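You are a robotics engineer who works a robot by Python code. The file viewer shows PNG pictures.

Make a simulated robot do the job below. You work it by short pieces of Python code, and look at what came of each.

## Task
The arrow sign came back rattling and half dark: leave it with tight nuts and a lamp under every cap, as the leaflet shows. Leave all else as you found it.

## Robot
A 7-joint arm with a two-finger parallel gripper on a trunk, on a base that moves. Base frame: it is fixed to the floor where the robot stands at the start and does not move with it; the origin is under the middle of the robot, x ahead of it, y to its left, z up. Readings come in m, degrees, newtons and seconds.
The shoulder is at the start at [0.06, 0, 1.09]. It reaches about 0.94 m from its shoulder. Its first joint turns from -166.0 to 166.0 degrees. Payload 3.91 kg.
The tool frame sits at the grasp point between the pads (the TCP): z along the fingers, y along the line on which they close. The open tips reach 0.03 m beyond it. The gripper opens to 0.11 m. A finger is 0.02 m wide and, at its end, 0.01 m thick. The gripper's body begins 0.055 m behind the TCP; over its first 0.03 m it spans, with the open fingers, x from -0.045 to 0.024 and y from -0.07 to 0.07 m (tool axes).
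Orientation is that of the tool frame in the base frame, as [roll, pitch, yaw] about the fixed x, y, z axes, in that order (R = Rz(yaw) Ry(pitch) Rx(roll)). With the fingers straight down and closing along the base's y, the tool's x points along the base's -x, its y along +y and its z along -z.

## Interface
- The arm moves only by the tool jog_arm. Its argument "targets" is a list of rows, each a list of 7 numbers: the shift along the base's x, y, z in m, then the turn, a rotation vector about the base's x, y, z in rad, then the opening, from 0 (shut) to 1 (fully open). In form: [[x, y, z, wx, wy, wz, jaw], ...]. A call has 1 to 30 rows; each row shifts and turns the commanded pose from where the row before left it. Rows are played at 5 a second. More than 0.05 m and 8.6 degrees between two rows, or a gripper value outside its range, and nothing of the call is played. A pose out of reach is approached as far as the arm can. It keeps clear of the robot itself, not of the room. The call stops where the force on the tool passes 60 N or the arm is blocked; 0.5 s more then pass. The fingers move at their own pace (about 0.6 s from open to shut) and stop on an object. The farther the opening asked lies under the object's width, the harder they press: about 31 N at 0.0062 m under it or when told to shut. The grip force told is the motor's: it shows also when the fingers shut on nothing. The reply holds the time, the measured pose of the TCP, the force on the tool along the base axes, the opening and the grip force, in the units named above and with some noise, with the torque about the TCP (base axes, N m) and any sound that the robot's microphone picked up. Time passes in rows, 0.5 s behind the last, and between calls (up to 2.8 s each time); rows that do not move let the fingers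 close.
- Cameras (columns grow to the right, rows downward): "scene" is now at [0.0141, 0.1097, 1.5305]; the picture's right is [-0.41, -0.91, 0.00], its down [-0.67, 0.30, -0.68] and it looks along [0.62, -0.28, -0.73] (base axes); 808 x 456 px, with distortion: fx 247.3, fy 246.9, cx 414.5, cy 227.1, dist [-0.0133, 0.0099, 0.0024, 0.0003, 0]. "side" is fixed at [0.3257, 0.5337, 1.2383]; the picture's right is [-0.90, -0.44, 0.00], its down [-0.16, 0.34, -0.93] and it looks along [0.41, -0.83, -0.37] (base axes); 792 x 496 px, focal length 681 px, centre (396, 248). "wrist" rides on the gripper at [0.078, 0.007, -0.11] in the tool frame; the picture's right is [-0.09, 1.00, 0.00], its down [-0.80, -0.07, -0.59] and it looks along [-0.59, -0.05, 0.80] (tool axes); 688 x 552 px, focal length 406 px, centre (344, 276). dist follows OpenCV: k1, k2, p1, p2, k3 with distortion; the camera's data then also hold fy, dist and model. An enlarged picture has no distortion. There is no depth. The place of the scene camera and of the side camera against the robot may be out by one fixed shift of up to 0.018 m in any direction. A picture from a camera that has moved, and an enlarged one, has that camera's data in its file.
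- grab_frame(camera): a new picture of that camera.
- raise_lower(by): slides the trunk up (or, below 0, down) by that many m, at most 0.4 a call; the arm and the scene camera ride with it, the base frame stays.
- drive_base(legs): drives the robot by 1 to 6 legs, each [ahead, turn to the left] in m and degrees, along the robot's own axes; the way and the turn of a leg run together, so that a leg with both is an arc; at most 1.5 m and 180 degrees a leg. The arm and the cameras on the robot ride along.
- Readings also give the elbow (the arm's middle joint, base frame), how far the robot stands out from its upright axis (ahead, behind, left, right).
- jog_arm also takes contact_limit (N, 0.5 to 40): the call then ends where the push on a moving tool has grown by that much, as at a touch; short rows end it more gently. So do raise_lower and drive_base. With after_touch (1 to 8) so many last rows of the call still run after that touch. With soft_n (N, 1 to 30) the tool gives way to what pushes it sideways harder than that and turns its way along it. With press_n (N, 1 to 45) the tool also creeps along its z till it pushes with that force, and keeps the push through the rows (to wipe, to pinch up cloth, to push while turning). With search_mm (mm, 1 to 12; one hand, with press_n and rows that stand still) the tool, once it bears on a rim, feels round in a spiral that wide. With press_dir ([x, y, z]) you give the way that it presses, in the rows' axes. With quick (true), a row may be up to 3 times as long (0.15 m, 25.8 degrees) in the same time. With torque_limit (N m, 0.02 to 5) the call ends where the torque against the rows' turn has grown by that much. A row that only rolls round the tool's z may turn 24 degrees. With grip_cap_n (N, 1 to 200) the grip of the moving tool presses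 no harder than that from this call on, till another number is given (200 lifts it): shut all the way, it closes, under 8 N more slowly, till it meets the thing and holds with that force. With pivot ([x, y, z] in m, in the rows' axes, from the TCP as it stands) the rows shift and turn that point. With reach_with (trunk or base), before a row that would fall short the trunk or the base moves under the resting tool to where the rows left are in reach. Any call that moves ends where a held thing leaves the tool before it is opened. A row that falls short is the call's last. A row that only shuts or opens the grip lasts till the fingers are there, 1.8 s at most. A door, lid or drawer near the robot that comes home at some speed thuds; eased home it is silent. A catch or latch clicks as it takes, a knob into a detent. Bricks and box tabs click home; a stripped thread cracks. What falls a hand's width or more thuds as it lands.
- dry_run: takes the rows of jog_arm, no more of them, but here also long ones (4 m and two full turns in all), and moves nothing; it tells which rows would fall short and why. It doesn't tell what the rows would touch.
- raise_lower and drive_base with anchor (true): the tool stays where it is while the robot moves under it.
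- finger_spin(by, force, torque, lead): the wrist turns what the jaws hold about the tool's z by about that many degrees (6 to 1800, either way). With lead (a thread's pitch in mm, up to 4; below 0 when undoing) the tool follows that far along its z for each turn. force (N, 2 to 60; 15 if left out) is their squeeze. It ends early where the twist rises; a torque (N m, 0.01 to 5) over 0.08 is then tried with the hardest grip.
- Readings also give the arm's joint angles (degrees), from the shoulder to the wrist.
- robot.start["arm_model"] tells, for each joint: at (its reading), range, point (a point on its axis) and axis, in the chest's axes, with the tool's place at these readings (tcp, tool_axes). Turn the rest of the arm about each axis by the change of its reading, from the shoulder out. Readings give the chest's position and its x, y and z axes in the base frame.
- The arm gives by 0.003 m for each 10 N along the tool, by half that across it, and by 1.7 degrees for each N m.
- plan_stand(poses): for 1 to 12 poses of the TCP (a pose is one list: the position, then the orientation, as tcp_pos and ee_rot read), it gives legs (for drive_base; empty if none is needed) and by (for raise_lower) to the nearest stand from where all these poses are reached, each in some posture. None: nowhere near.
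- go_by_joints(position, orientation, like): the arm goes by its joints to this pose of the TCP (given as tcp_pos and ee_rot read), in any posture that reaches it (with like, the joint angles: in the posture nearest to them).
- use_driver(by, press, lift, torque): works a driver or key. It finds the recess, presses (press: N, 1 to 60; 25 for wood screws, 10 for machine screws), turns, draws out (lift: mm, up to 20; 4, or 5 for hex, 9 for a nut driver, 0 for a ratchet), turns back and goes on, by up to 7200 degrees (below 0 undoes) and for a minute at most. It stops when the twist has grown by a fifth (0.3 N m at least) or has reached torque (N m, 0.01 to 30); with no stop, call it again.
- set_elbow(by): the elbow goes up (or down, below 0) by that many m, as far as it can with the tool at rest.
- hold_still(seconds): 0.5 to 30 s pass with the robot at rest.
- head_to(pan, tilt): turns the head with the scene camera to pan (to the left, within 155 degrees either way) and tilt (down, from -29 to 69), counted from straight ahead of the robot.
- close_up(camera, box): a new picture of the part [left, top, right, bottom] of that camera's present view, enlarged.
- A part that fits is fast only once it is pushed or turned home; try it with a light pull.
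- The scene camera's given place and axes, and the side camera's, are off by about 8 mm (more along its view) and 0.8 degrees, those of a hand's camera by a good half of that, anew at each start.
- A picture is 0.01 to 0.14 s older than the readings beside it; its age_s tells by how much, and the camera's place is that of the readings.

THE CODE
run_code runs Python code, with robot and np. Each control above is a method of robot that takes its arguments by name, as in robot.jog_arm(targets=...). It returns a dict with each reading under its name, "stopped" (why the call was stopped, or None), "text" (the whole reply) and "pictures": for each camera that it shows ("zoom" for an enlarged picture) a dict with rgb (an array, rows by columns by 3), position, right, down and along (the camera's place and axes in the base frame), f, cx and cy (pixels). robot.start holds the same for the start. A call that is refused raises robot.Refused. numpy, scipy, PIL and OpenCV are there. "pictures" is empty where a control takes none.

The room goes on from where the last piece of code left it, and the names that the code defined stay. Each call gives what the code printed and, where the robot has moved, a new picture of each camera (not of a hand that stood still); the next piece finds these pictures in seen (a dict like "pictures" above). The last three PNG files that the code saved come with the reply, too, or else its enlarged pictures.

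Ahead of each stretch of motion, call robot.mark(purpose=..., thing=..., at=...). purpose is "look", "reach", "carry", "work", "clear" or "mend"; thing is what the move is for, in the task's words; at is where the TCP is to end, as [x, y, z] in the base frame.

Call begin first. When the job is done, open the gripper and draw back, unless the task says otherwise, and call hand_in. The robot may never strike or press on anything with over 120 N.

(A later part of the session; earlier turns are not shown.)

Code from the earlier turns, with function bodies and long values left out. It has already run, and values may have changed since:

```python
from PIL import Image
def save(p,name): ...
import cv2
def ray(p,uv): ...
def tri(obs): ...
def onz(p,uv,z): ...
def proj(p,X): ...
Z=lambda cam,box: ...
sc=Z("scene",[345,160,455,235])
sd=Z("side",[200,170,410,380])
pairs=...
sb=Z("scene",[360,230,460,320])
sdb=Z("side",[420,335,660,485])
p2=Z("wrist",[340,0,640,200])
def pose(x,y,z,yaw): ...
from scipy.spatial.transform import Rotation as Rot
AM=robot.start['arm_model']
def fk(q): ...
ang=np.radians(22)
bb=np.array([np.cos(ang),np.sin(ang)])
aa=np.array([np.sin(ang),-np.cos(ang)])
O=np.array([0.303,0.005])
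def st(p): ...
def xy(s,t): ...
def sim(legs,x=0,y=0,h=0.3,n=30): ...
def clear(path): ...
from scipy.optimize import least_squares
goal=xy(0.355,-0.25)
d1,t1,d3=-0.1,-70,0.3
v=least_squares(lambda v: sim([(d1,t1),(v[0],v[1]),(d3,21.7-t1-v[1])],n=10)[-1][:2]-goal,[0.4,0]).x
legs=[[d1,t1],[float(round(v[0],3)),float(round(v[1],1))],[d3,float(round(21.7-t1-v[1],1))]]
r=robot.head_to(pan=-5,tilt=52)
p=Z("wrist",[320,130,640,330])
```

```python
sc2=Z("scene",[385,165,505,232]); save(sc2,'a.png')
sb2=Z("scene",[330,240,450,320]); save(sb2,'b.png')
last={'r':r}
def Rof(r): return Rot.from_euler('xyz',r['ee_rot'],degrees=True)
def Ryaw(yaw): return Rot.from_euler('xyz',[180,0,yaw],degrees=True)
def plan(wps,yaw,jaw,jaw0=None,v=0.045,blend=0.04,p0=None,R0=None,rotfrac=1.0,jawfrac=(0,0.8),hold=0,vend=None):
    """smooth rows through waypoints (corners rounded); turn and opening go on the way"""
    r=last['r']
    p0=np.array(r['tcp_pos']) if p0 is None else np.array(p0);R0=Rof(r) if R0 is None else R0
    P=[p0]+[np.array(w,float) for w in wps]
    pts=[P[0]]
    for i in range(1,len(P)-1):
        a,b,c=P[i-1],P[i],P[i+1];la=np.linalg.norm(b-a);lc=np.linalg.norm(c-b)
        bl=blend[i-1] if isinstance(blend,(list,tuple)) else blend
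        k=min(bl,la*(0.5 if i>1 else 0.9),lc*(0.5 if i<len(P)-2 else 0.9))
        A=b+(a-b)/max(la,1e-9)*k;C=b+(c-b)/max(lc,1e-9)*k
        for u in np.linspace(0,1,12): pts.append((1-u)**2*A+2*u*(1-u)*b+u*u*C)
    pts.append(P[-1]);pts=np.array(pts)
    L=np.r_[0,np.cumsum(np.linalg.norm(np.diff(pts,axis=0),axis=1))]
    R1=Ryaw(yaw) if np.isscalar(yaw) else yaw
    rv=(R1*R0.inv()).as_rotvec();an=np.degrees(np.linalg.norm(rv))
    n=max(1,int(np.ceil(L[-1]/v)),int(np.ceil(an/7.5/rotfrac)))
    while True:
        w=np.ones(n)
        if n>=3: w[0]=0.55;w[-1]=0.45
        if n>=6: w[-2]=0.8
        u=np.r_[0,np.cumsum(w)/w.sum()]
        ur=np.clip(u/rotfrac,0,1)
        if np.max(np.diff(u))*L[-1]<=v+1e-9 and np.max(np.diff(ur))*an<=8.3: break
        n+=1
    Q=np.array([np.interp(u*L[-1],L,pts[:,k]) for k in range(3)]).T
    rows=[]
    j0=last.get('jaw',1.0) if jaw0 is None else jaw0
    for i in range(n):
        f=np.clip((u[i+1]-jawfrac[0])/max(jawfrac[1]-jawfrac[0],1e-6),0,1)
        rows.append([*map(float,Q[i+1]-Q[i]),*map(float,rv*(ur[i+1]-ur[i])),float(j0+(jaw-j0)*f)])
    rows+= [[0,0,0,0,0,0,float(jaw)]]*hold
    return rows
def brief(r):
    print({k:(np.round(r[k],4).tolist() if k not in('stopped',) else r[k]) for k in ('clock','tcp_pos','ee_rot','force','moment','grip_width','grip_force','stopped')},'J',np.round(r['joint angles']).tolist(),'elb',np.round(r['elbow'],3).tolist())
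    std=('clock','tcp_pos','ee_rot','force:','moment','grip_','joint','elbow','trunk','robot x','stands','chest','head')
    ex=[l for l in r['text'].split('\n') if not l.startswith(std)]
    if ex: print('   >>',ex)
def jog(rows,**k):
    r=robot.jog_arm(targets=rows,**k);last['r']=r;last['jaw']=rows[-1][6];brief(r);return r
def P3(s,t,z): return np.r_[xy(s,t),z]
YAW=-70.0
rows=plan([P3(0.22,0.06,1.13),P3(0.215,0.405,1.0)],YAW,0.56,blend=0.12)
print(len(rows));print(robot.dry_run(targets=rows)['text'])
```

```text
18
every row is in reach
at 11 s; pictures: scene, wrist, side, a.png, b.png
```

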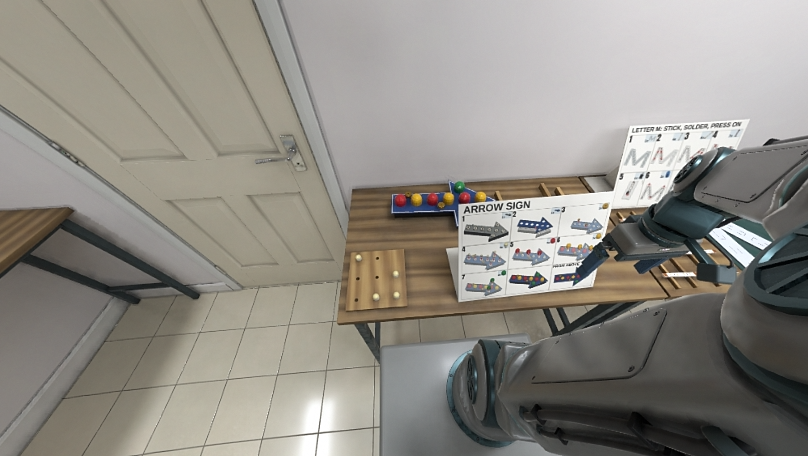

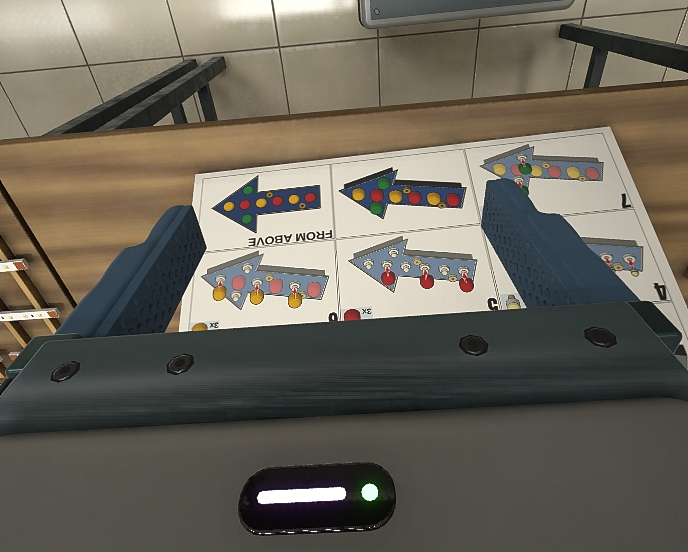

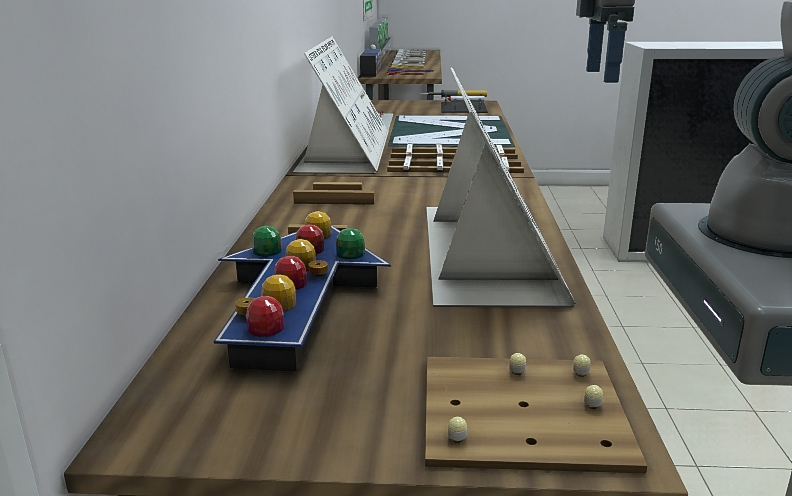

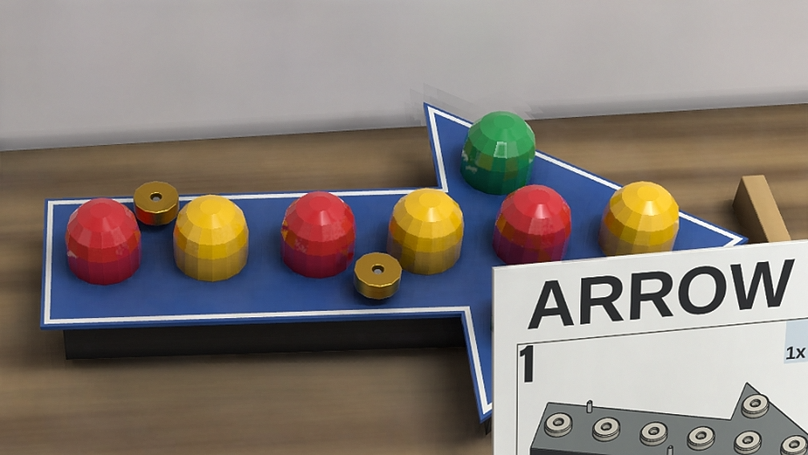

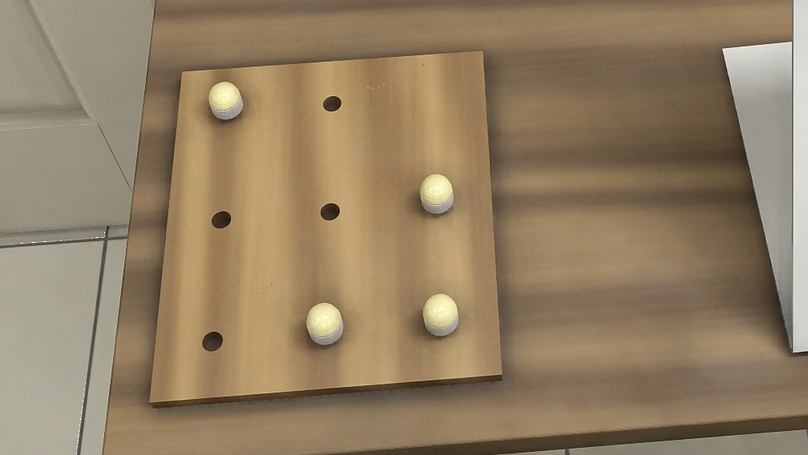

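```python
robot.mark(purpose="reach",thing="red cap at the tail",at=P3(0.215,0.405,1.0).tolist())
r=jog(rows)
W1=robot.grab_frame(camera="wrist")['pictures']['wrist']
w1=Z("wrist",[180,0,520,272]); save(w1,'a.png')
```

```text
{'clock': 15.4, 'tcp_pos': [0.7589, -0.0434, 1.001], 'ee_rot': [179.9, -0.1, -70.2], 'force': [-0.7, 0.4, 0.1], 'moment': [0.01, 0.0, 0.0], 'grip_width': 0.0618, 'grip_force': 0.0, 'stopped': None} J [-8.0, 45.0, 8.0, 73.0, -6.0, 63.0, -71.0] elb [0.5, -0.242, 1.334]
at 15 s; pictures: scene, wrist, side, a.png
```

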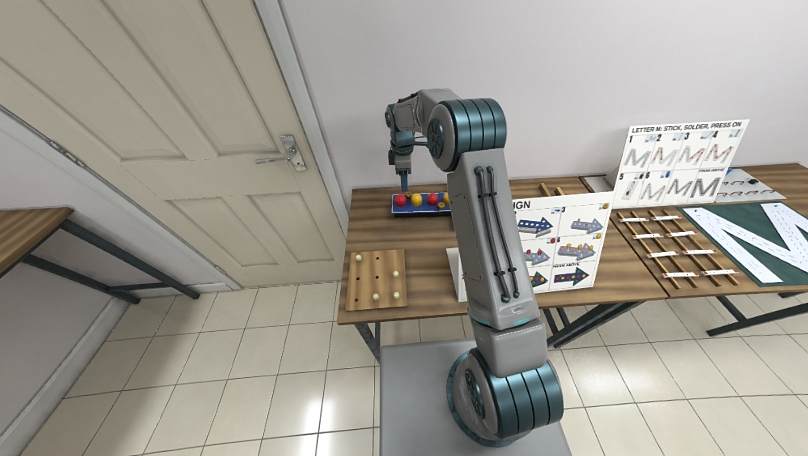

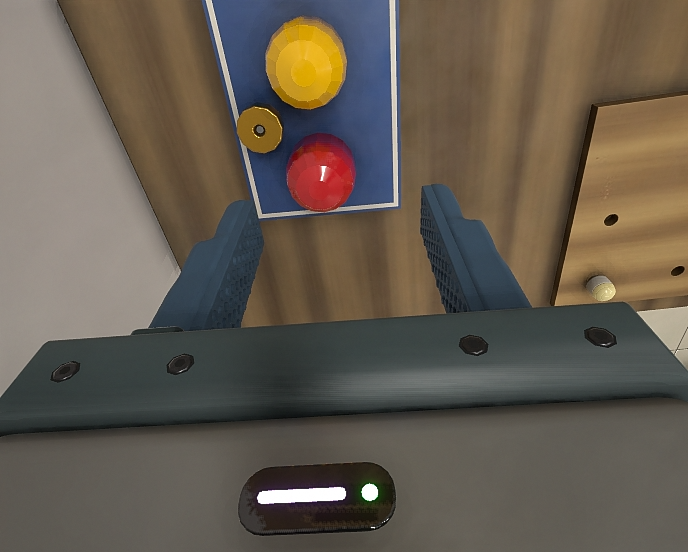

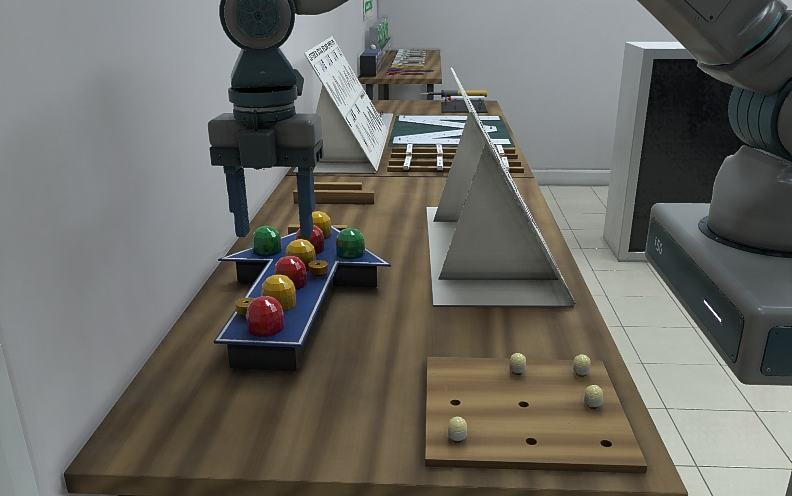

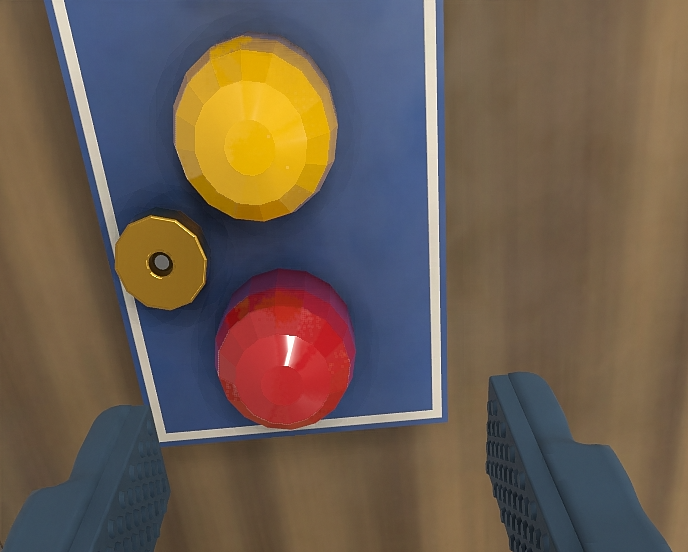

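```python
r1=last['r']
sd1=Z("side",[200,160,400,285]); save(sd1,'a.png')
sc1=Z("scene",[370,160,450,225]); save(sc1,'b.png')
w1b=Z("wrist",[200,120,480,340]); save(w1b,'c.png')
for p in (sd1,sc1,w1b,w1): print({a:b for a,b in p.items() if a!='rgb'})
R=Rof(r1).as_matrix();T=np.array(r1['tcp_pos'])
for sx in (-1,1):
  for sy in (-1,1):
    X=T+R@np.array([0.01*sx,0.0309*sy,0.03]);print(sx,sy,proj(sd1,X),proj(sc1,X),proj(w1b,X))
```

```text
{'position': array([0.3257, 0.5337, 1.2383]), 'right': array([-0.8995, -0.4369,  0.    ]), 'down': array([-0.1627,  0.335 , -0.928 ]), 'along': array([ 0.4055, -0.8348, -0.3725]), 'f': 2698.2, 'cx': 776.2, 'cy': 349.0, 'age_s': 0.081}
{'position': array([ 0.157 , -0.2857,  1.5219]), 'right': array([ 0.3063, -0.9519,  0.0002]), 'down': array([-0.75  , -0.2414, -0.6158]), 'along': array([ 0.5862,  0.1884, -0.7879]), 'f': 1723.2, 'cx': 435.2, 'cy': 469.9, 'age_s': 0.043}
{'position': array([ 0.7795, -0.1182,  1.1118]), 'right': array([-0.9672, -0.2541,  0.0036]), 'down': array([-0.2029,  0.7804,  0.5915]), 'along': array([-0.1531,  0.5713, -0.8063]), 'f': 997.3, 'cx': 353.8, 'cy': 389.0, 'age_s': 0.034}
{'position': array([ 0.7795, -0.1182,  1.1118]), 'right': array([-0.9672, -0.2541,  0.0036]), 'down': array([-0.2029,  0.7804,  0.5915]), 'along': array([-0.1531,  0.5713, -0.8063]), 'f': 821.3, 'cx': 331.9, 'cy': 558.5, 'age_s': 0.034}
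-1 -1 [167.9944 301.4686] [319.0368  75.9181] [177.8673 326.134 ]
-1 1 [385.6052 309.5815] [318.0776 160.4255] [549.4823 297.6664]
1 -1 [190.0365 276.5196] [359.528   74.9695] [153.0688 218.1735]
1 1 [402.566  284.2356] [360.466  159.3912] [553.0773 185.2569]
at 15 s; pictures: a.png, b.png, c.png
```

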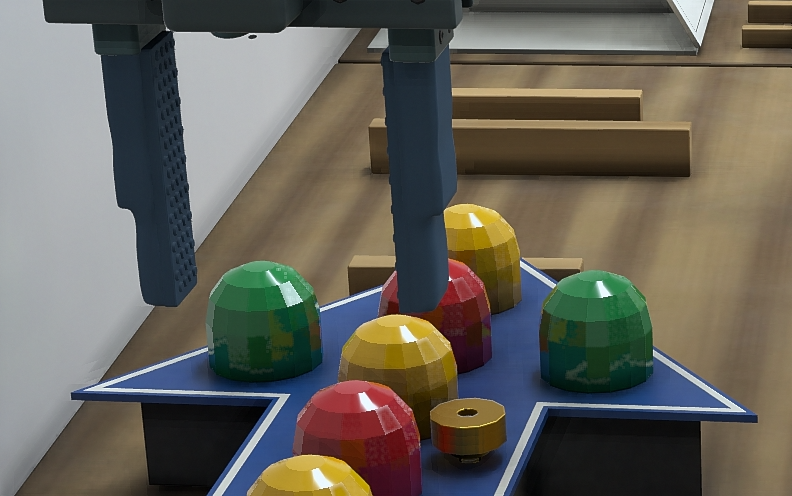

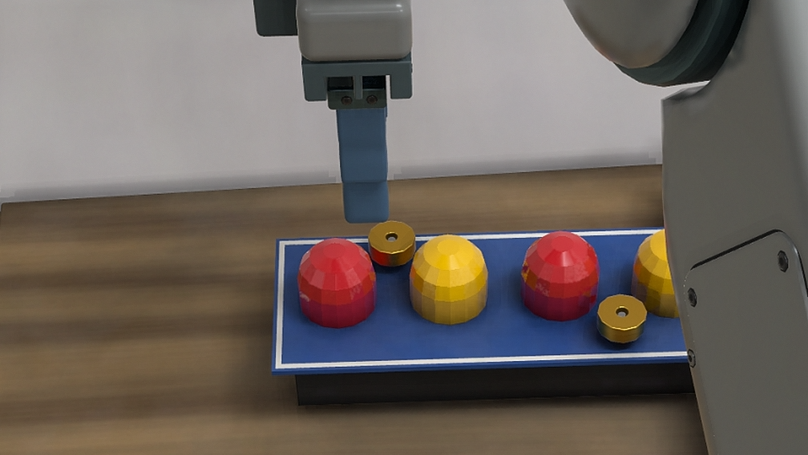

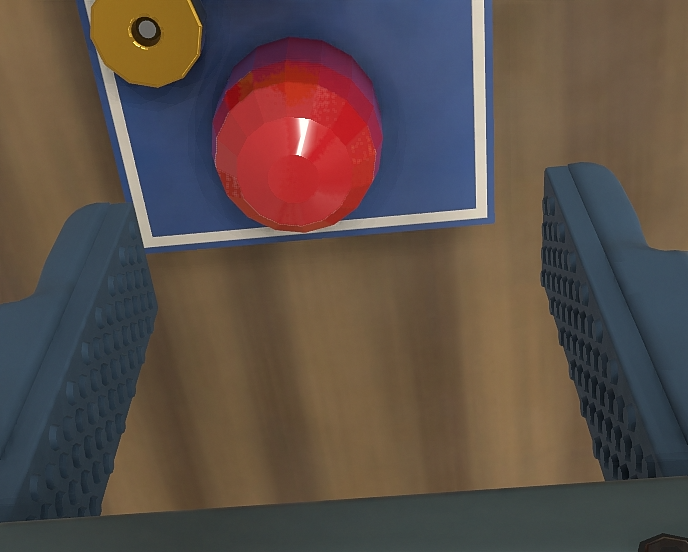

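```python
OBS=[]  # (camkind, picture, name, uv, sigma_px)
def add(kind,p,d,sig=1.5):
    meta={a:b for a,b in p.items() if a!='rgb'}
    for k,uv in d.items(): OBS.append((kind,meta,k,np.array(uv,float),sig))
FIX={}
def fing(r,tag):
    R=Rof(r).as_matrix();T=np.array(r['tcp_pos']);h=r['grip_width']/2+0.0009
    for sx,nx in((-1,'m'),(1,'p')):
        for sy,ny in((-1,'m'),(1,'p')): FIX[tag+nx+ny]=T+R@np.array([0.01*sx,h*sy,0.03])
    FIX[tag+'outp']=T+R@np.array([0,h+0.009,0.029])
fing(r1,'f1')
add('scene0',sc,{'tf':(156,300),'tn':(246,376),'wf':(345,116),'wn':(577,264),'tip':(611,93),'nA':(246,249),'nB':(435,213)})
add('scene0',sb,{'h1':(322,143),'h2':(392,201),'h3':(328,256),'h4':(403,323),'b1':(197,197),'b2':(383,52),'b3':(589,205),'b4':(405,386)})
add('side',sd,{'tf':(180,405),'tn':(391,414),'nA':(258,312)})
add('side',sd1,{'wf':(71,392),'wn':(758,414),'nB':(468,411)})
add('side',sd1,{'f1mm':(176,306),'f1mp':(398,313),'f1pm':(197,281)},2.5)
add('side',sdb,{'h1':(117,223),'h2':(342,229),'h3':(367,351),'h4':(614,358),'b1':(17,410),'b2':(25,72),'b3':(602,85),'b4':(750,432)})
add('scene',sc2,{'tf':(46,197),'tn':(41,326),'wf':(424,102),'nA':(156,196),'nB':(377,268)})
add('scene',sb2,{'h1':(332,103),'h2':(330,211),'h3':(221,219),'h4':(212,341),'b1':(182,71),'b2':(483,51),'b3':(502,375),'b4':(150,402)})
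add('scene',sc1,{'f1outp':(367,221)},2.5)
add('wrist',w1b,{'tf':(143,253),'tn':(494,223),'nA':(146,31)})
add('wrist',w1b,{'f1pm':(133,204),'f1mm':(158,309),'f1pp':(545,168),'f1mp':(541,282)},2)
add('wrist',W1,{'h1':(611,219.5),'h3':(678,270.5),'b2':(591.5,104.5)},1)
add('wrist0',p2,{'h4':(528,477),'b4':(584,398)},2)
CAL={k:np.zeros(6) for k in('scene','side','wrist')};CAL['odo']=np.zeros(3);CAL['shift']=np.zeros(2)
def corr(kind,p,C=None):
    C=CAL if C is None else C
    k=kind.rstrip('0');c=C[k]
    M=np.array([p['right'],p['down'],p['along']]).T
    U,_,Vt=np.linalg.svd(M);M=U@Vt
    pos=np.array(p['position'])+M@c[3:];M=M@Rot.from_rotvec(c[:3]).as_matrix()
    if kind=='scene0': pos=pos+np.r_[C['shift'],0]
    if kind.endswith('0'):
        Rz=Rot.from_rotvec([0,0,C['odo'][2]]).as_matrix();pos=Rz@pos+np.r_[C['odo'][:2],0];M=Rz@M
    q=dict(p);q.update(position=pos,right=M[:,0],down=M[:,1],along=M[:,2]);return q
PT={}
LEVEL=[('tf','tn','wf','wn','tip'),('h1','h2','h3','h4','b1','b2','b3','b4')]
def bundle(verbose=True):
    names=sorted({o[2] for o in OBS if o[2] not in FIX})
    X0=[PT[n] if n in PT else tri([(corr(o[0],o[1]),o[3]) for o in OBS if o[2]==n])[0] if sum(o[2]==n for o in OBS)>1 else onz(*[(corr(o[0],o[1]),o[3]) for o in OBS if o[2]==n][0],0.85) for n in names]
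    def un(x): return {'scene':x[:6],'side':x[6:12],'wrist':x[12:18],'odo':x[18:21],'shift':x[21:23]},dict(zip(names,x[23:].reshape(-1,3)))
    sg=np.r_[[0.012]*3,[0.013]*3,[0.012]*3,[0.013]*3,[0.007]*3,[0.004]*3,0.003,0.003,0.003,0.005,0.005]
    def f(x):
        C,X=un(x);X={**X,**FIX};res=[x[:23]/sg];cache={}
        for kind,p,n,uv,s in OBS:
            if id(p) not in cache: cache[id(p)]=corr(kind,p,C)
            res.append((proj(cache[id(p)],X[n])-uv)/s)
        for g in LEVEL:
            z=np.array([X[n][2] for n in g if n in X]);res.append((z-z.mean())/0.0003)
        return np.concatenate(res)
    s=least_squares(f,np.r_[CAL['scene'],CAL['side'],CAL['wrist'],CAL['odo'],CAL['shift'],np.ravel(X0)],loss='soft_l1',x_scale=0.01)
    C,X=un(s.x);CAL.update(C);PT.update(X)
    cov=np.linalg.inv(s.jac.T@s.jac);sd_=np.sqrt(np.diag(cov))[23:].reshape(-1,3)
    if verbose:
        print({k:np.round(v,4).tolist() for k,v in C.items()})
        for n,e in zip(names,sd_): print(n,X[n],'+-',np.round(e*1000,1))
        rr=s.fun[23:23+2*len(OBS)].reshape(-1,2)
        print('rms',np.sqrt((rr**2).mean()),[(o[0],o[2],np.round(e*o[4],1).tolist()) for o,e in zip(OBS,rr) if np.abs(e).max()>1.6])
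bundle()
add_caps={'c0':[('scene0',sc,(238,266)),('side',sd,(301,304)),('wrist',w1b,(296,179))],'c1':[('scene0',sc,(309,226)),('side',sd,(333,253)),('wrist',w1,(250,146))]}
for k,v in add_caps.items(): print(k,*tri([(corr(a,p),uv) for a,p,uv in v]))
```

```text
{'scene': [0.0097, -0.0101, 0.0007, -0.0047, -0.0136, -0.0061], 'side': [-0.001, 0.0017, 0.0087, -0.0039, -0.0006, -0.0028], 'wrist': [0.0003, 0.0012, 0.0026, 0.002, 0.0026, -0.0002], 'odo': [0.0012, -0.0008, -0.0006], 'shift': [-0.0075, 0.0071]}
b1 [0.5253 0.0723 0.8289] +- [1.4 1.2 1.3]
b2 [ 0.5943 -0.0937  0.8288] +- [1.2 1.  1.2]
b3 [ 0.4098 -0.1695  0.8289] +- [2.  1.6 1.3]
b4 [ 0.3415 -0.0041  0.8289] +- [2.1 1.6 1.3]
h1 [ 0.5321 -0.0219  0.829 ] +- [1.3 1.  1.2]
h2 [ 0.4676 -0.0486  0.829 ] +- [1.6 1.2 1.3]
h3 [0.4447 0.0066 0.8291] +- [1.6 1.2 1.3]
h4 [ 0.3802 -0.02    0.829 ] +- [2.  1.5 1.3]
nA [ 0.8043 -0.0383  0.8803] +- [0.5 0.6 0.9]
nB [ 0.7866 -0.1711  0.8812] +- [1.1 1.2 1. ]
tf [0.7992 0.0291 0.8632] +- [0.7 0.8 0.9]
tip [ 0.8897 -0.3625  0.8632] +- [3.  2.7 0.9]
tn [ 0.7057 -0.0049  0.8632] +- [0.7 0.7 0.9]
wf [ 0.9486 -0.1607  0.8632] +- [1.7 1.5 0.9]
wn [ 0.7151 -0.2475  0.8631] +- [1.4 1.7 0.9]
rms 0.6872667832296162 [('wrist', 'b2', [6.0, 1.2])]
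c0 [ 0.7643 -0.0221  0.9015] [0.0015, 0.0013, 0.001]
c1 [ 0.7851 -0.0785  0.9008] [0.0013, 0.001, 0.0009]
at 15 s; pictures: none, as the robot has not moved
```

```python
def signframe():
    m=(PT['tf']+PT['tn'])/2;w=(PT['wf']+PT['wn'])/2
    u=(w-m)[:2];u/=np.linalg.norm(u);return m,np.r_[u,0],np.array([-u[1],u[0],0])
M0,U,V=signframe();print(M0,U,np.degrees(np.arctan2(U[1],U[0])))
for k in ('nA','nB','tip','wf','wn'): print(k,(PT[k]-M0)@U,(PT[k]-M0)@V)
for k,(a,b) in pairs.items():
    if k[0] in 'cg':
        X=tri([(corr('scene0',sc),a),(corr('side',sd),b)])[0];print(k,round((X-M0)@U,4),round((X-M0)@V,4),round(X[2],4))
def overlay(kind,p,circles,name,pts=()):
    q=corr(kind,p);im=np.ascontiguousarray(p['rgb']).astype(np.uint8).copy()
    for c,rad in circles:
        th=np.linspace(0,2*np.pi,49)
        uv=np.array([proj(q,np.array(c)+rad*np.array([np.cos(t),np.sin(t),0])) for t in th])
        cv2.polylines(im,[np.round(uv*16).astype(np.int32)],False,(0,255,255),1,cv2.LINE_AA,4)
    for X in pts:
        u,v=proj(q,X);cv2.drawMarker(im,(int(round(u)),int(round(v))),(255,0,255),cv2.MARKER_CROSS,12,1)
    Image.fromarray(im).save(name)
C=[M0+U*(0.0355+0.0595*i) for i in range(6)]
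circ=[(c,0.021) for c in C[:4]]+[(c+[0,0,0.038],0.0065) for c in C[:4]]+[(PT['nA'],0.013),(PT['nB'],0.013)]
overlay('wrist',w1,circ,'a.png');overlay('scene',sc1,circ,'b.png');overlay('side',Z("side",[200,230,380,350]),circ,'c.png')
```

```text
[0.7524 0.0121 0.8632] [ 0.3449 -0.9386  0.    ] -69.8224996661124
nA 0.0652537794696435 0.03123255920455199
nB 0.1837305884304239 -0.031104541430525524
tip 0.39897800298538083 -0.00038779355805791915
wf 0.22986091736689235 0.12456376950341697
wn 0.2308534341963736 -0.124563769503417
c0 0.0384 0.0004 0.8998
c1 0.0981 0.0001 0.8996
c2 0.157 -0.0001 0.9003
c3 0.2163 -0.0001 0.9006
c4 0.2744 -0.0005 0.9011
c5 0.3347 -0.0008 0.9012
gfar 0.265 0.061 0.9008
gnear 0.2653 -0.0621 0.9005
at 15 s; pictures: a.png, b.png, c.png
```

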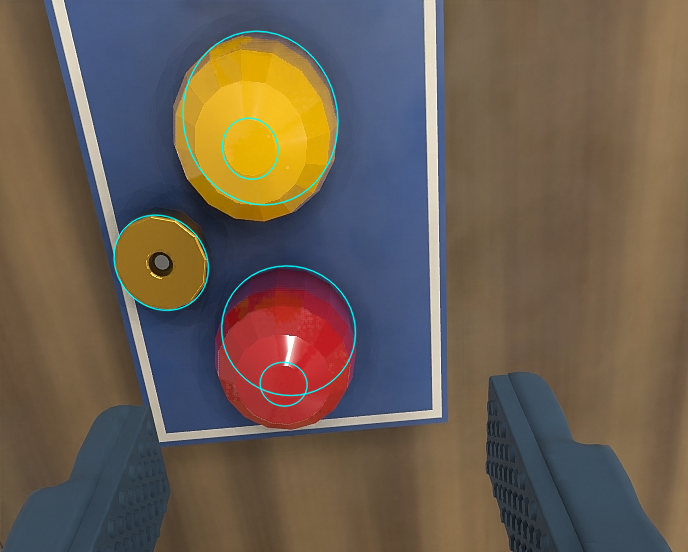

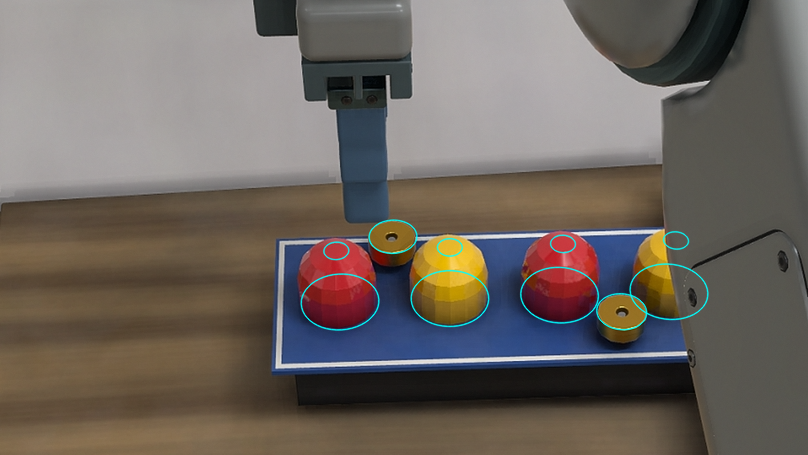

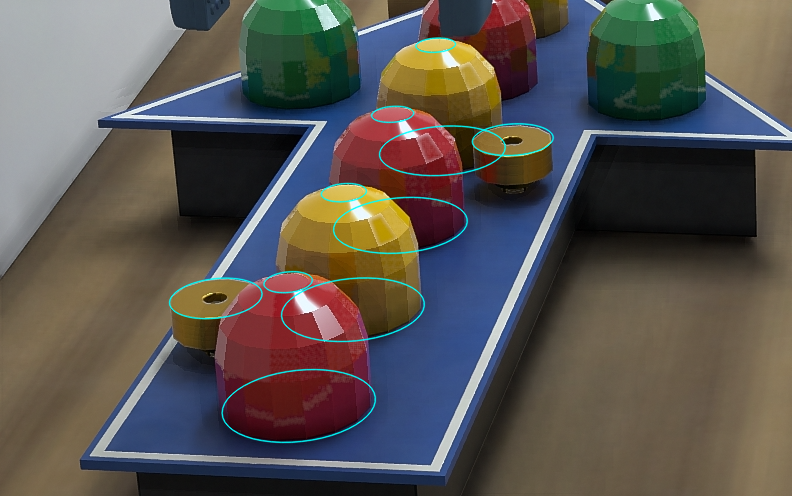

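```python
YAW=-69.8
ZP=PT['tf'][2]
def SP(a,l,z): X=M0+U*a+V*l; return np.array([X[0],X[1],z])
ZC=ZP+0.035
g=SP(0.035,0.0003,ZC)
robot.mark(purpose="reach",thing="red cap at the tail",at=g.tolist())
r=jog(plan([g+[0,0,0.045],g],YAW,0.52,v=0.03,blend=0.02,hold=1))
w2=Z("wrist",[170,60,520,340]); save(w2,'a.png')
s2=Z("side",[200,250,350,360]); save(s2,'b.png')
c2_=Z("scene",[375,170,440,222]); save(c2_,'c.png')
```

```text
{'clock': 16.9, 'tcp_pos': [0.7641, -0.0211, 0.8971], 'ee_rot': [-179.8, 0.1, -69.6], 'force': [0.2, -0.3, -0.4], 'moment': [-0.03, 0.04, 0.02], 'grip_width': 0.0582, 'grip_force': 0.1, 'stopped': None} J [-9.0, 55.0, 7.0, 72.0, -7.0, 54.0, -70.0] elb [0.532, -0.217, 1.278]
at 17 s; pictures: scene, wrist, side, a.png, b.png, c.png
```

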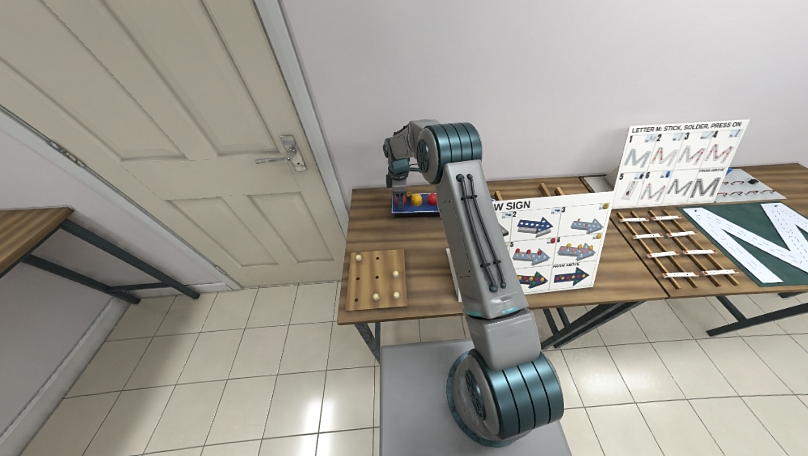

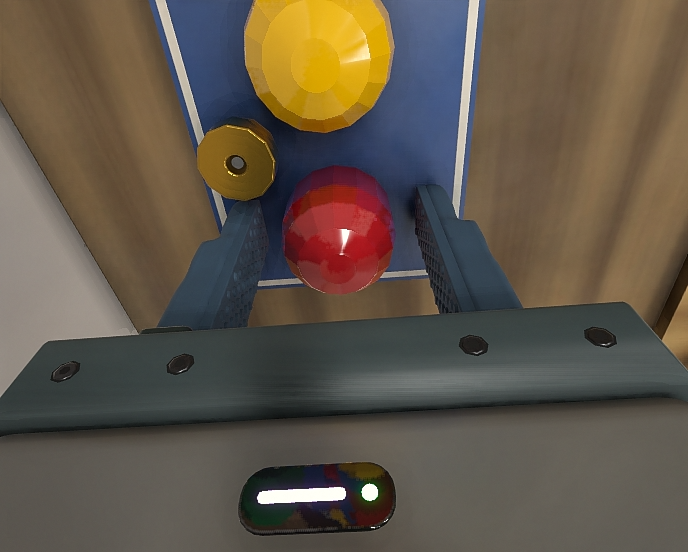

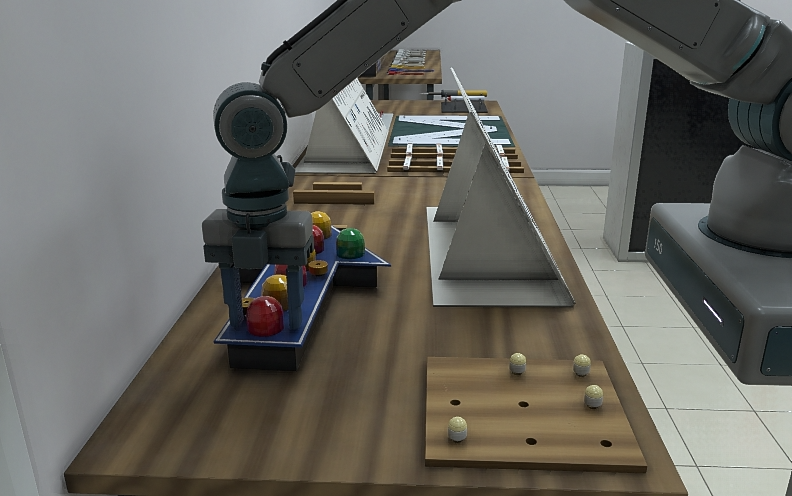

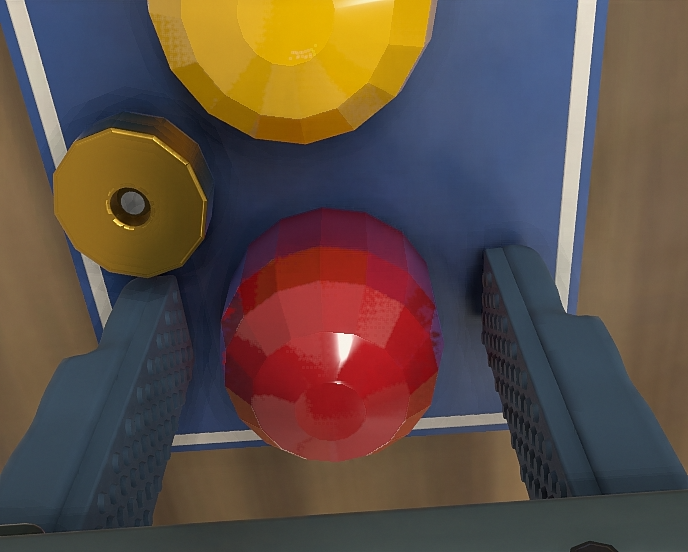

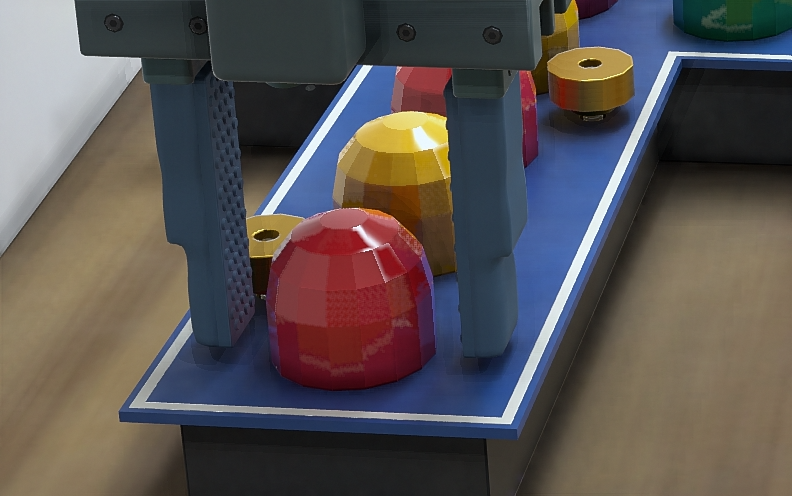

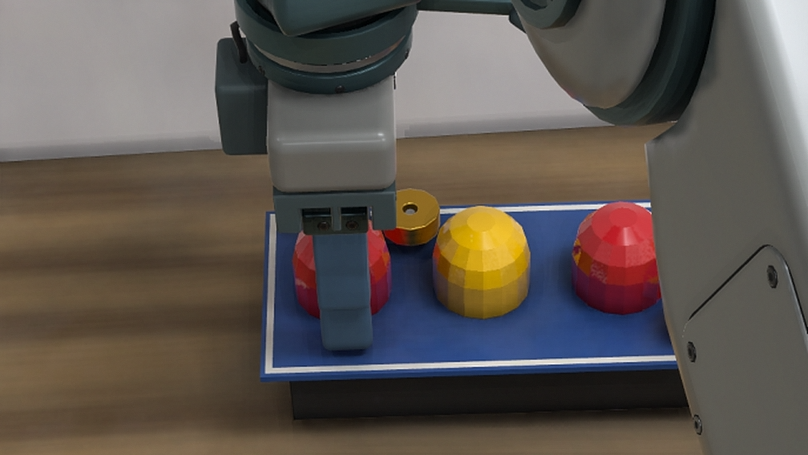

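```python
r2=last['r']
robot.mark(purpose="work",thing="red cap at the tail",at=(g+[0,0,0.008]).tolist())
r=jog([[0,0,0,0,0,0,0.0]],grip_cap_n=20)
G0=r
r=jog([[0,0,0.002,0,0,0,0.0]]*4+[[0,0,0,0,0,0,0.0]]*2,contact_limit=10)
save(Z("side",[200,250,390,380]),'b.png')
```

```text
{'clock': 17.9, 'tcp_pos': [0.7645, -0.0208, 0.8972], 'ee_rot': [-179.8, 0.1, -69.6], 'force': [-0.3, 0.0, 0.0], 'moment': [0.02, 0.01, 0.01], 'grip_width': 0.0412, 'grip_force': 17.9, 'stopped': None} J [-9.0, 55.0, 7.0, 72.0, -7.0, 54.0, -70.0] elb [0.532, -0.217, 1.278]
   >> ['mean force: [0.34, -0.1, 0.12]']
{'clock': 19.4, 'tcp_pos': [0.7647, -0.0216, 0.9058], 'ee_rot': [-179.8, 0.1, -69.6], 'force': [0.0, -0.3, 0.2], 'moment': [-0.02, 0.02, -0.01], 'grip_width': 0.0412, 'grip_force': 18.4, 'stopped': None} J [-9.0, 54.0, 7.0, 72.0, -7.0, 54.0, -70.0] elb [0.528, -0.221, 1.286]
   >> ['mean force: [-0.06, 0.11, -0.28]', 'heard: pop']
at 19 s; pictures: scene, wrist, side, b.png
```

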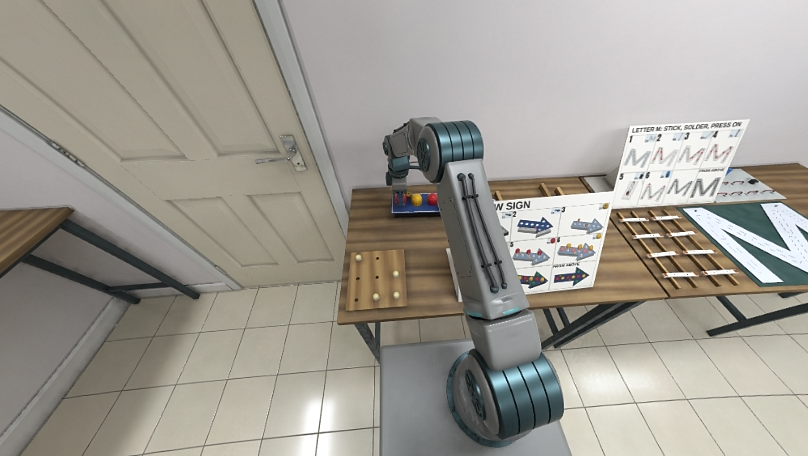

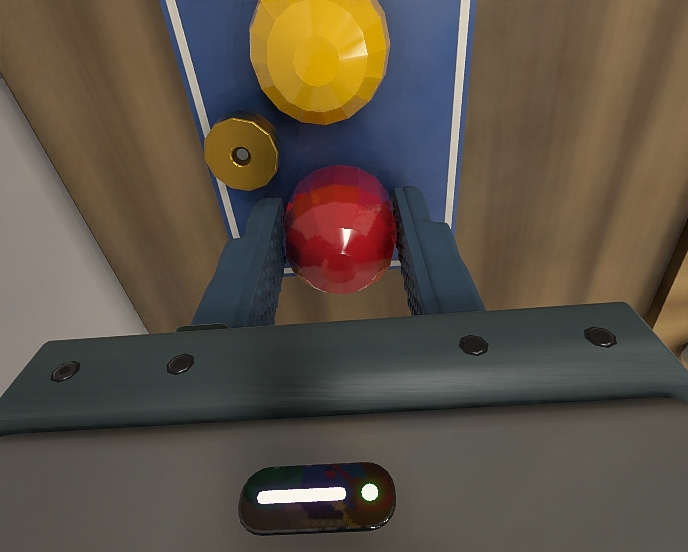

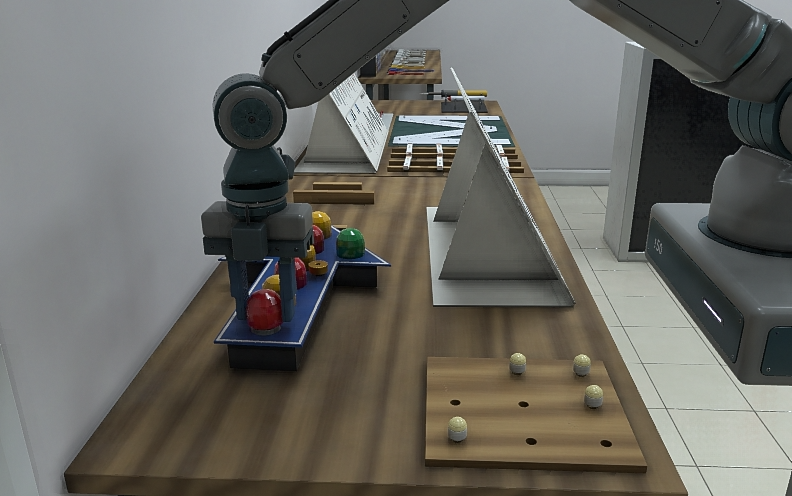

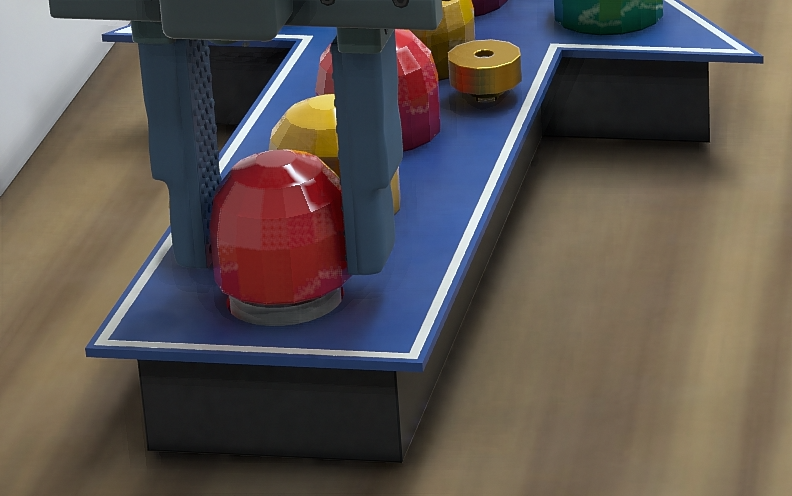

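```python
def al(X): X=np.array(X); return np.round([(X-M0)@U,(X-M0)@V,X[2]],4)
sideF=corr('side',seen['side'])
print('leaflet base corner',al(tri([(corr('scene',sb2),(722,48)),(sideF,(433,305))])[0]))
print('leaflet bottom',al(tri([(corr('scene',sb2),(791,352)),(sideF,(574,303))])[0]))
print('leaflet top',al(tri([(corr('scene',sc2),(494,266)),(sideF,(480,122))])[0]))
print('support foot',al(onz(sideF,(440,279),0.821)),al(onz(sideF,(435,221),0.821)), 'base far',al(onz(sideF,(427,208),0.821)))
for k in ('b1','b2','b3','b4'): print(k,al(PT[k]))
print('base bottom', al(tri([(corr('scene',c2_),(293,420)),(sideF,(298,370))])[0]))
print('table far edge',al(onz(sideF,(65,475),0.819)),al(onz(sideF,(287,175),0.819)))
```

```text
leaflet base corner [ 0.1889 -0.1852  0.823 ]
leaflet bottom [ 0.2031 -0.3755  0.8258]
leaflet top [ 0.1906 -0.2326  1.0787]
support foot [ 0.279  -0.1914  0.821 ] [ 0.5328 -0.1733  0.821 ] base far [ 0.606  -0.1548  0.821 ]
b1 [-0.1348 -0.1925  0.8289]
b2 [ 0.0448 -0.185   0.8288]
b3 [ 0.0523 -0.3842  0.8289]
b4 [-0.1265 -0.3914  0.8289]
base bottom [ 0.0107 -0.0404  0.8244]
table far edge [-0.1727  0.1333  0.819 ] [0.8227 0.1737 0.819 ]
at 19 s; pictures: none, as the robot has not moved
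```

```python
ZT=0.822
CAP={'c0':dict(grip=np.array(G0['tcp_pos']),rot=G0['ee_rot'])}
park={'c0':SP(0.005,-0.115,0),'c1':SP(0.055,-0.115,0),'c2':SP(0.105,-0.115,0),'c3':SP(0.155,-0.115,0)}
def at(p,z): return np.array([p[0],p[1],z])
zpk=ZT+(G0['tcp_pos'][2]-ZP)-0.001
robot.mark(purpose="carry",thing="red cap at the tail",at=at(park['c0'],zpk).tolist())
p=np.array(last['r']['tcp_pos'])
r=jog(plan([at(p,0.955),at(park['c0'],0.955),at(park['c0'],zpk+0.008)],YAW,0.0,v=0.035,blend=[0.018,0.045]))
r=jog([[0,0,-0.003,0,0,0,0.0]]*5,contact_limit=2)
save(Z("side",[200,250,420,390]),'b.png')
```

```text
{'clock': 21.4, 'tcp_pos': [0.6438, -0.0332, 0.8624], 'ee_rot': [179.9, 0.2, -69.5], 'force': [0.1, -0.5, 0.1], 'moment': [0.01, 0.02, 0.02], 'grip_width': 0.0412, 'grip_force': 18.2, 'stopped': None} J [-16.0, 46.0, 6.0, 98.0, -7.0, 37.0, -62.0] elb [0.485, -0.209, 1.327]
{'clock': 22.9, 'tcp_pos': [0.6442, -0.0331, 0.853], 'ee_rot': [179.9, 0.2, -69.5], 'force': [-0.4, 0.4, 1.4], 'moment': [0.04, 0.01, -0.02], 'grip_width': 0.0412, 'grip_force': 18.1, 'stopped': "stopped in row 5: the force on the tool changed by as much as was asked; the commanded pose now lies on the row's line, as far along as the tool got"} J [-16.0, 47.0, 6.0, 97.0, -8.0, 36.0, -61.0] elb [0.488, -0.209, 1.32]
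   >> ["stopped in row 5: the force on the tool changed by as much as was asked; the commanded pose now lies on the row's line, as far along as the tool got"]
at 23 s; pictures: scene, wrist, side, b.png
```

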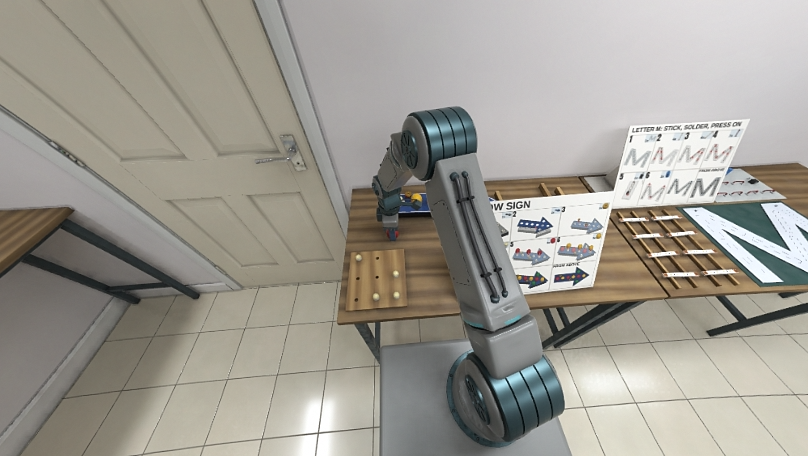

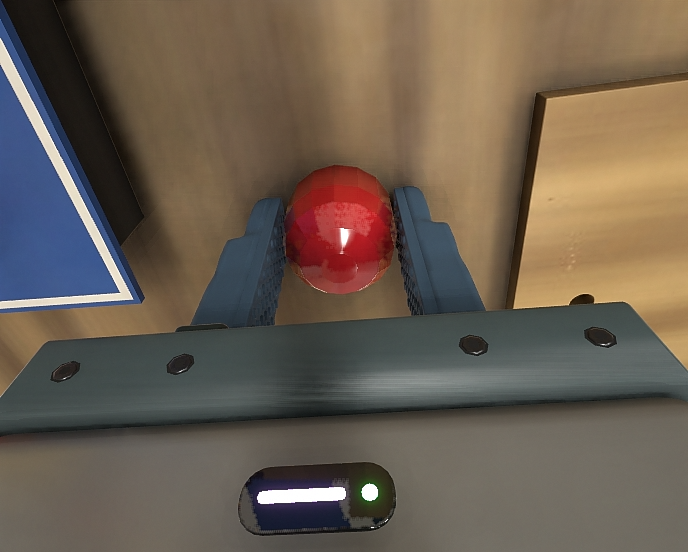

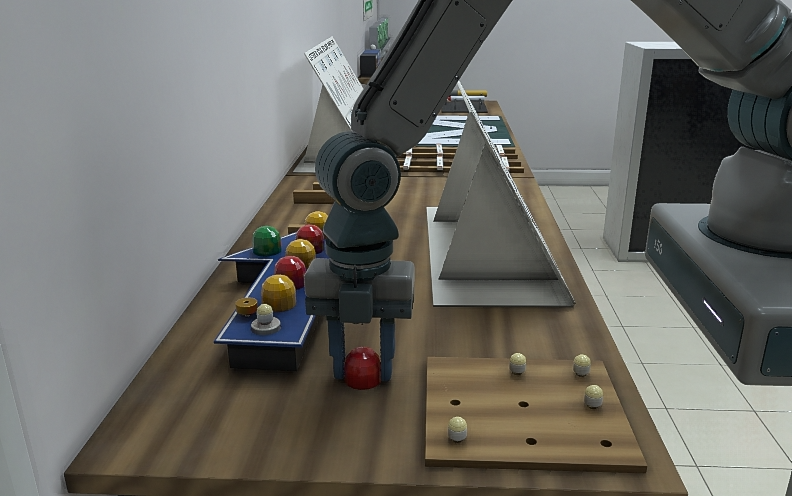

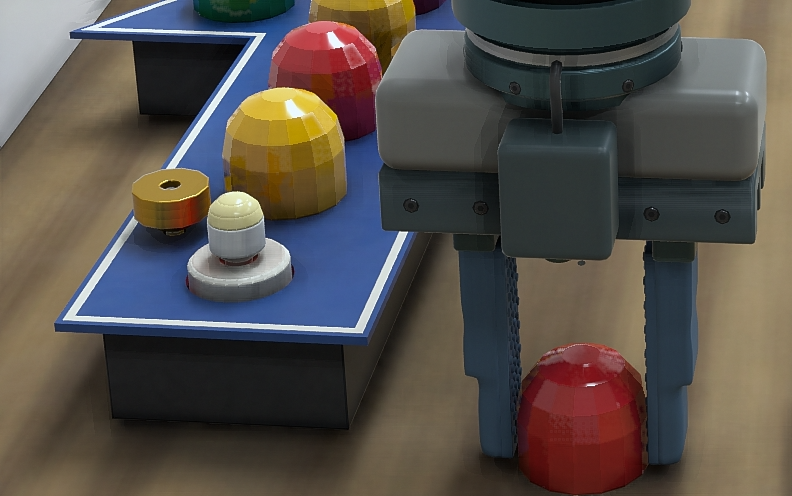

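```python
CAP['c0']['park']=np.array(last['r']['tcp_pos'])
add('wrist',w2,{'nA':(130,206)})
fing(r2,'f2')
add('side',s2,{'f2mm':(229,347),'f2mp':(463,356),'tf':(119,410),'tn':(517,429)},3)
add('scene',c2_,{'f2outp':(347,350)},2.5)
add('scene',c2_,{'tf':(266,212),'tn':(260,378),'nA':(410,208)},1.5)
wp=seen['wrist'];add('wrist',wp,{'tn':(143.5,302),'b2':(535.5,93)},1.2)
bundle();M0,U,V=signframe();ZP=PT['tf'][2]
print(al(CAP['c0']['grip']),al(PT['nA']),al(PT['nB']))
OPEN=0.52
g=SP(0.0945,0.0003,0.898)
robot.mark(purpose="reach",thing="yellow cap, second from the tail",at=g.tolist())
p=np.array(last['r']['tcp_pos'])
rows=[[0,0,0,0,0,0,OPEN]]+plan([at(p,0.95),at(g,0.95),g],YAW,OPEN,jaw0=OPEN,v=0.04,blend=[0.05,0.015],hold=1)
r=jog(rows)
def look(tag='a'):
    w=Z("wrist",[170,0,520,280]);save(w,tag+'.png');return w
w3=look()
```

```text
{'scene': [0.0123, -0.0107, -0.0014, -0.0042, -0.0114, -0.0077], 'side': [0.0008, -0.0028, 0.0102, -0.0005, 0.0016, -0.0038], 'wrist': [-0.0014, -0.0025, -0.0008, 0.0029, 0.0025, -0.001], 'odo': [0.0004, -0.0004, -0.0005], 'shift': [-0.0072, 0.007]}
b1 [0.5248 0.0725 0.8276] +- [1.  1.  0.9]
b2 [ 0.5961 -0.0938  0.8272] +- [0.8 0.5 0.9]
b3 [ 0.4099 -0.1699  0.8276] +- [1.4 1.3 1. ]
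b4 [ 0.3409 -0.0043  0.8275] +- [1.4 1.4 1. ]
h1 [ 0.5319 -0.0218  0.8278] +- [0.9 0.8 0.9]
h2 [ 0.4674 -0.0487  0.8276] +- [1.1 1.  1. ]
h3 [0.4442 0.0067 0.8277] +- [1.1 1.1 1. ]
h4 [ 0.3798 -0.0201  0.8276] +- [1.3 1.3 1. ]
nA [ 0.8048 -0.0371  0.8803] +- [0.4 0.6 0.8]
nB [ 0.7874 -0.1708  0.8808] +- [1.  1.  0.9]
tf [0.7996 0.03   0.8628] +- [0.6 0.6 0.6]
tip [ 0.8923 -0.3631  0.8627] +- [2.9 2.3 0.7]
tn [ 0.7056 -0.0044  0.8626] +- [0.4 0.5 0.6]
wf [ 0.9503 -0.1602  0.8628] +- [1.4 1.3 0.7]
wn [ 0.716  -0.2475  0.8627] +- [1.3 1.5 0.7]
rms 0.7227451031464789 [('side', 'b2', [-4.8, -0.2]), ('wrist', 'nA', [-0.8, 4.3]), ('wrist', 'f1pp', [-3.3, 0.6]), ('wrist', 'b2', [3.4, 0.1]), ('wrist', 'nA', [1.6, -2.9])]
[ 0.0356 -0.0005  0.8972] [0.065  0.0315 0.8803] [ 0.1842 -0.0313  0.8808]
{'clock': 25.9, 'tcp_pos': [0.7871, -0.0746, 0.8978], 'ee_rot': [179.9, -0.3, -70.2], 'force': [-0.3, -0.1, 0.1], 'moment': [0.0, 0.01, 0.03], 'grip_width': 0.0574, 'grip_force': 0.1, 'stopped': None} J [-4.0, 53.0, 7.0, 75.0, -8.0, 53.0, -74.0] elb [0.541, -0.247, 1.286]
at 26 s; pictures: scene, wrist, side, a.png
```

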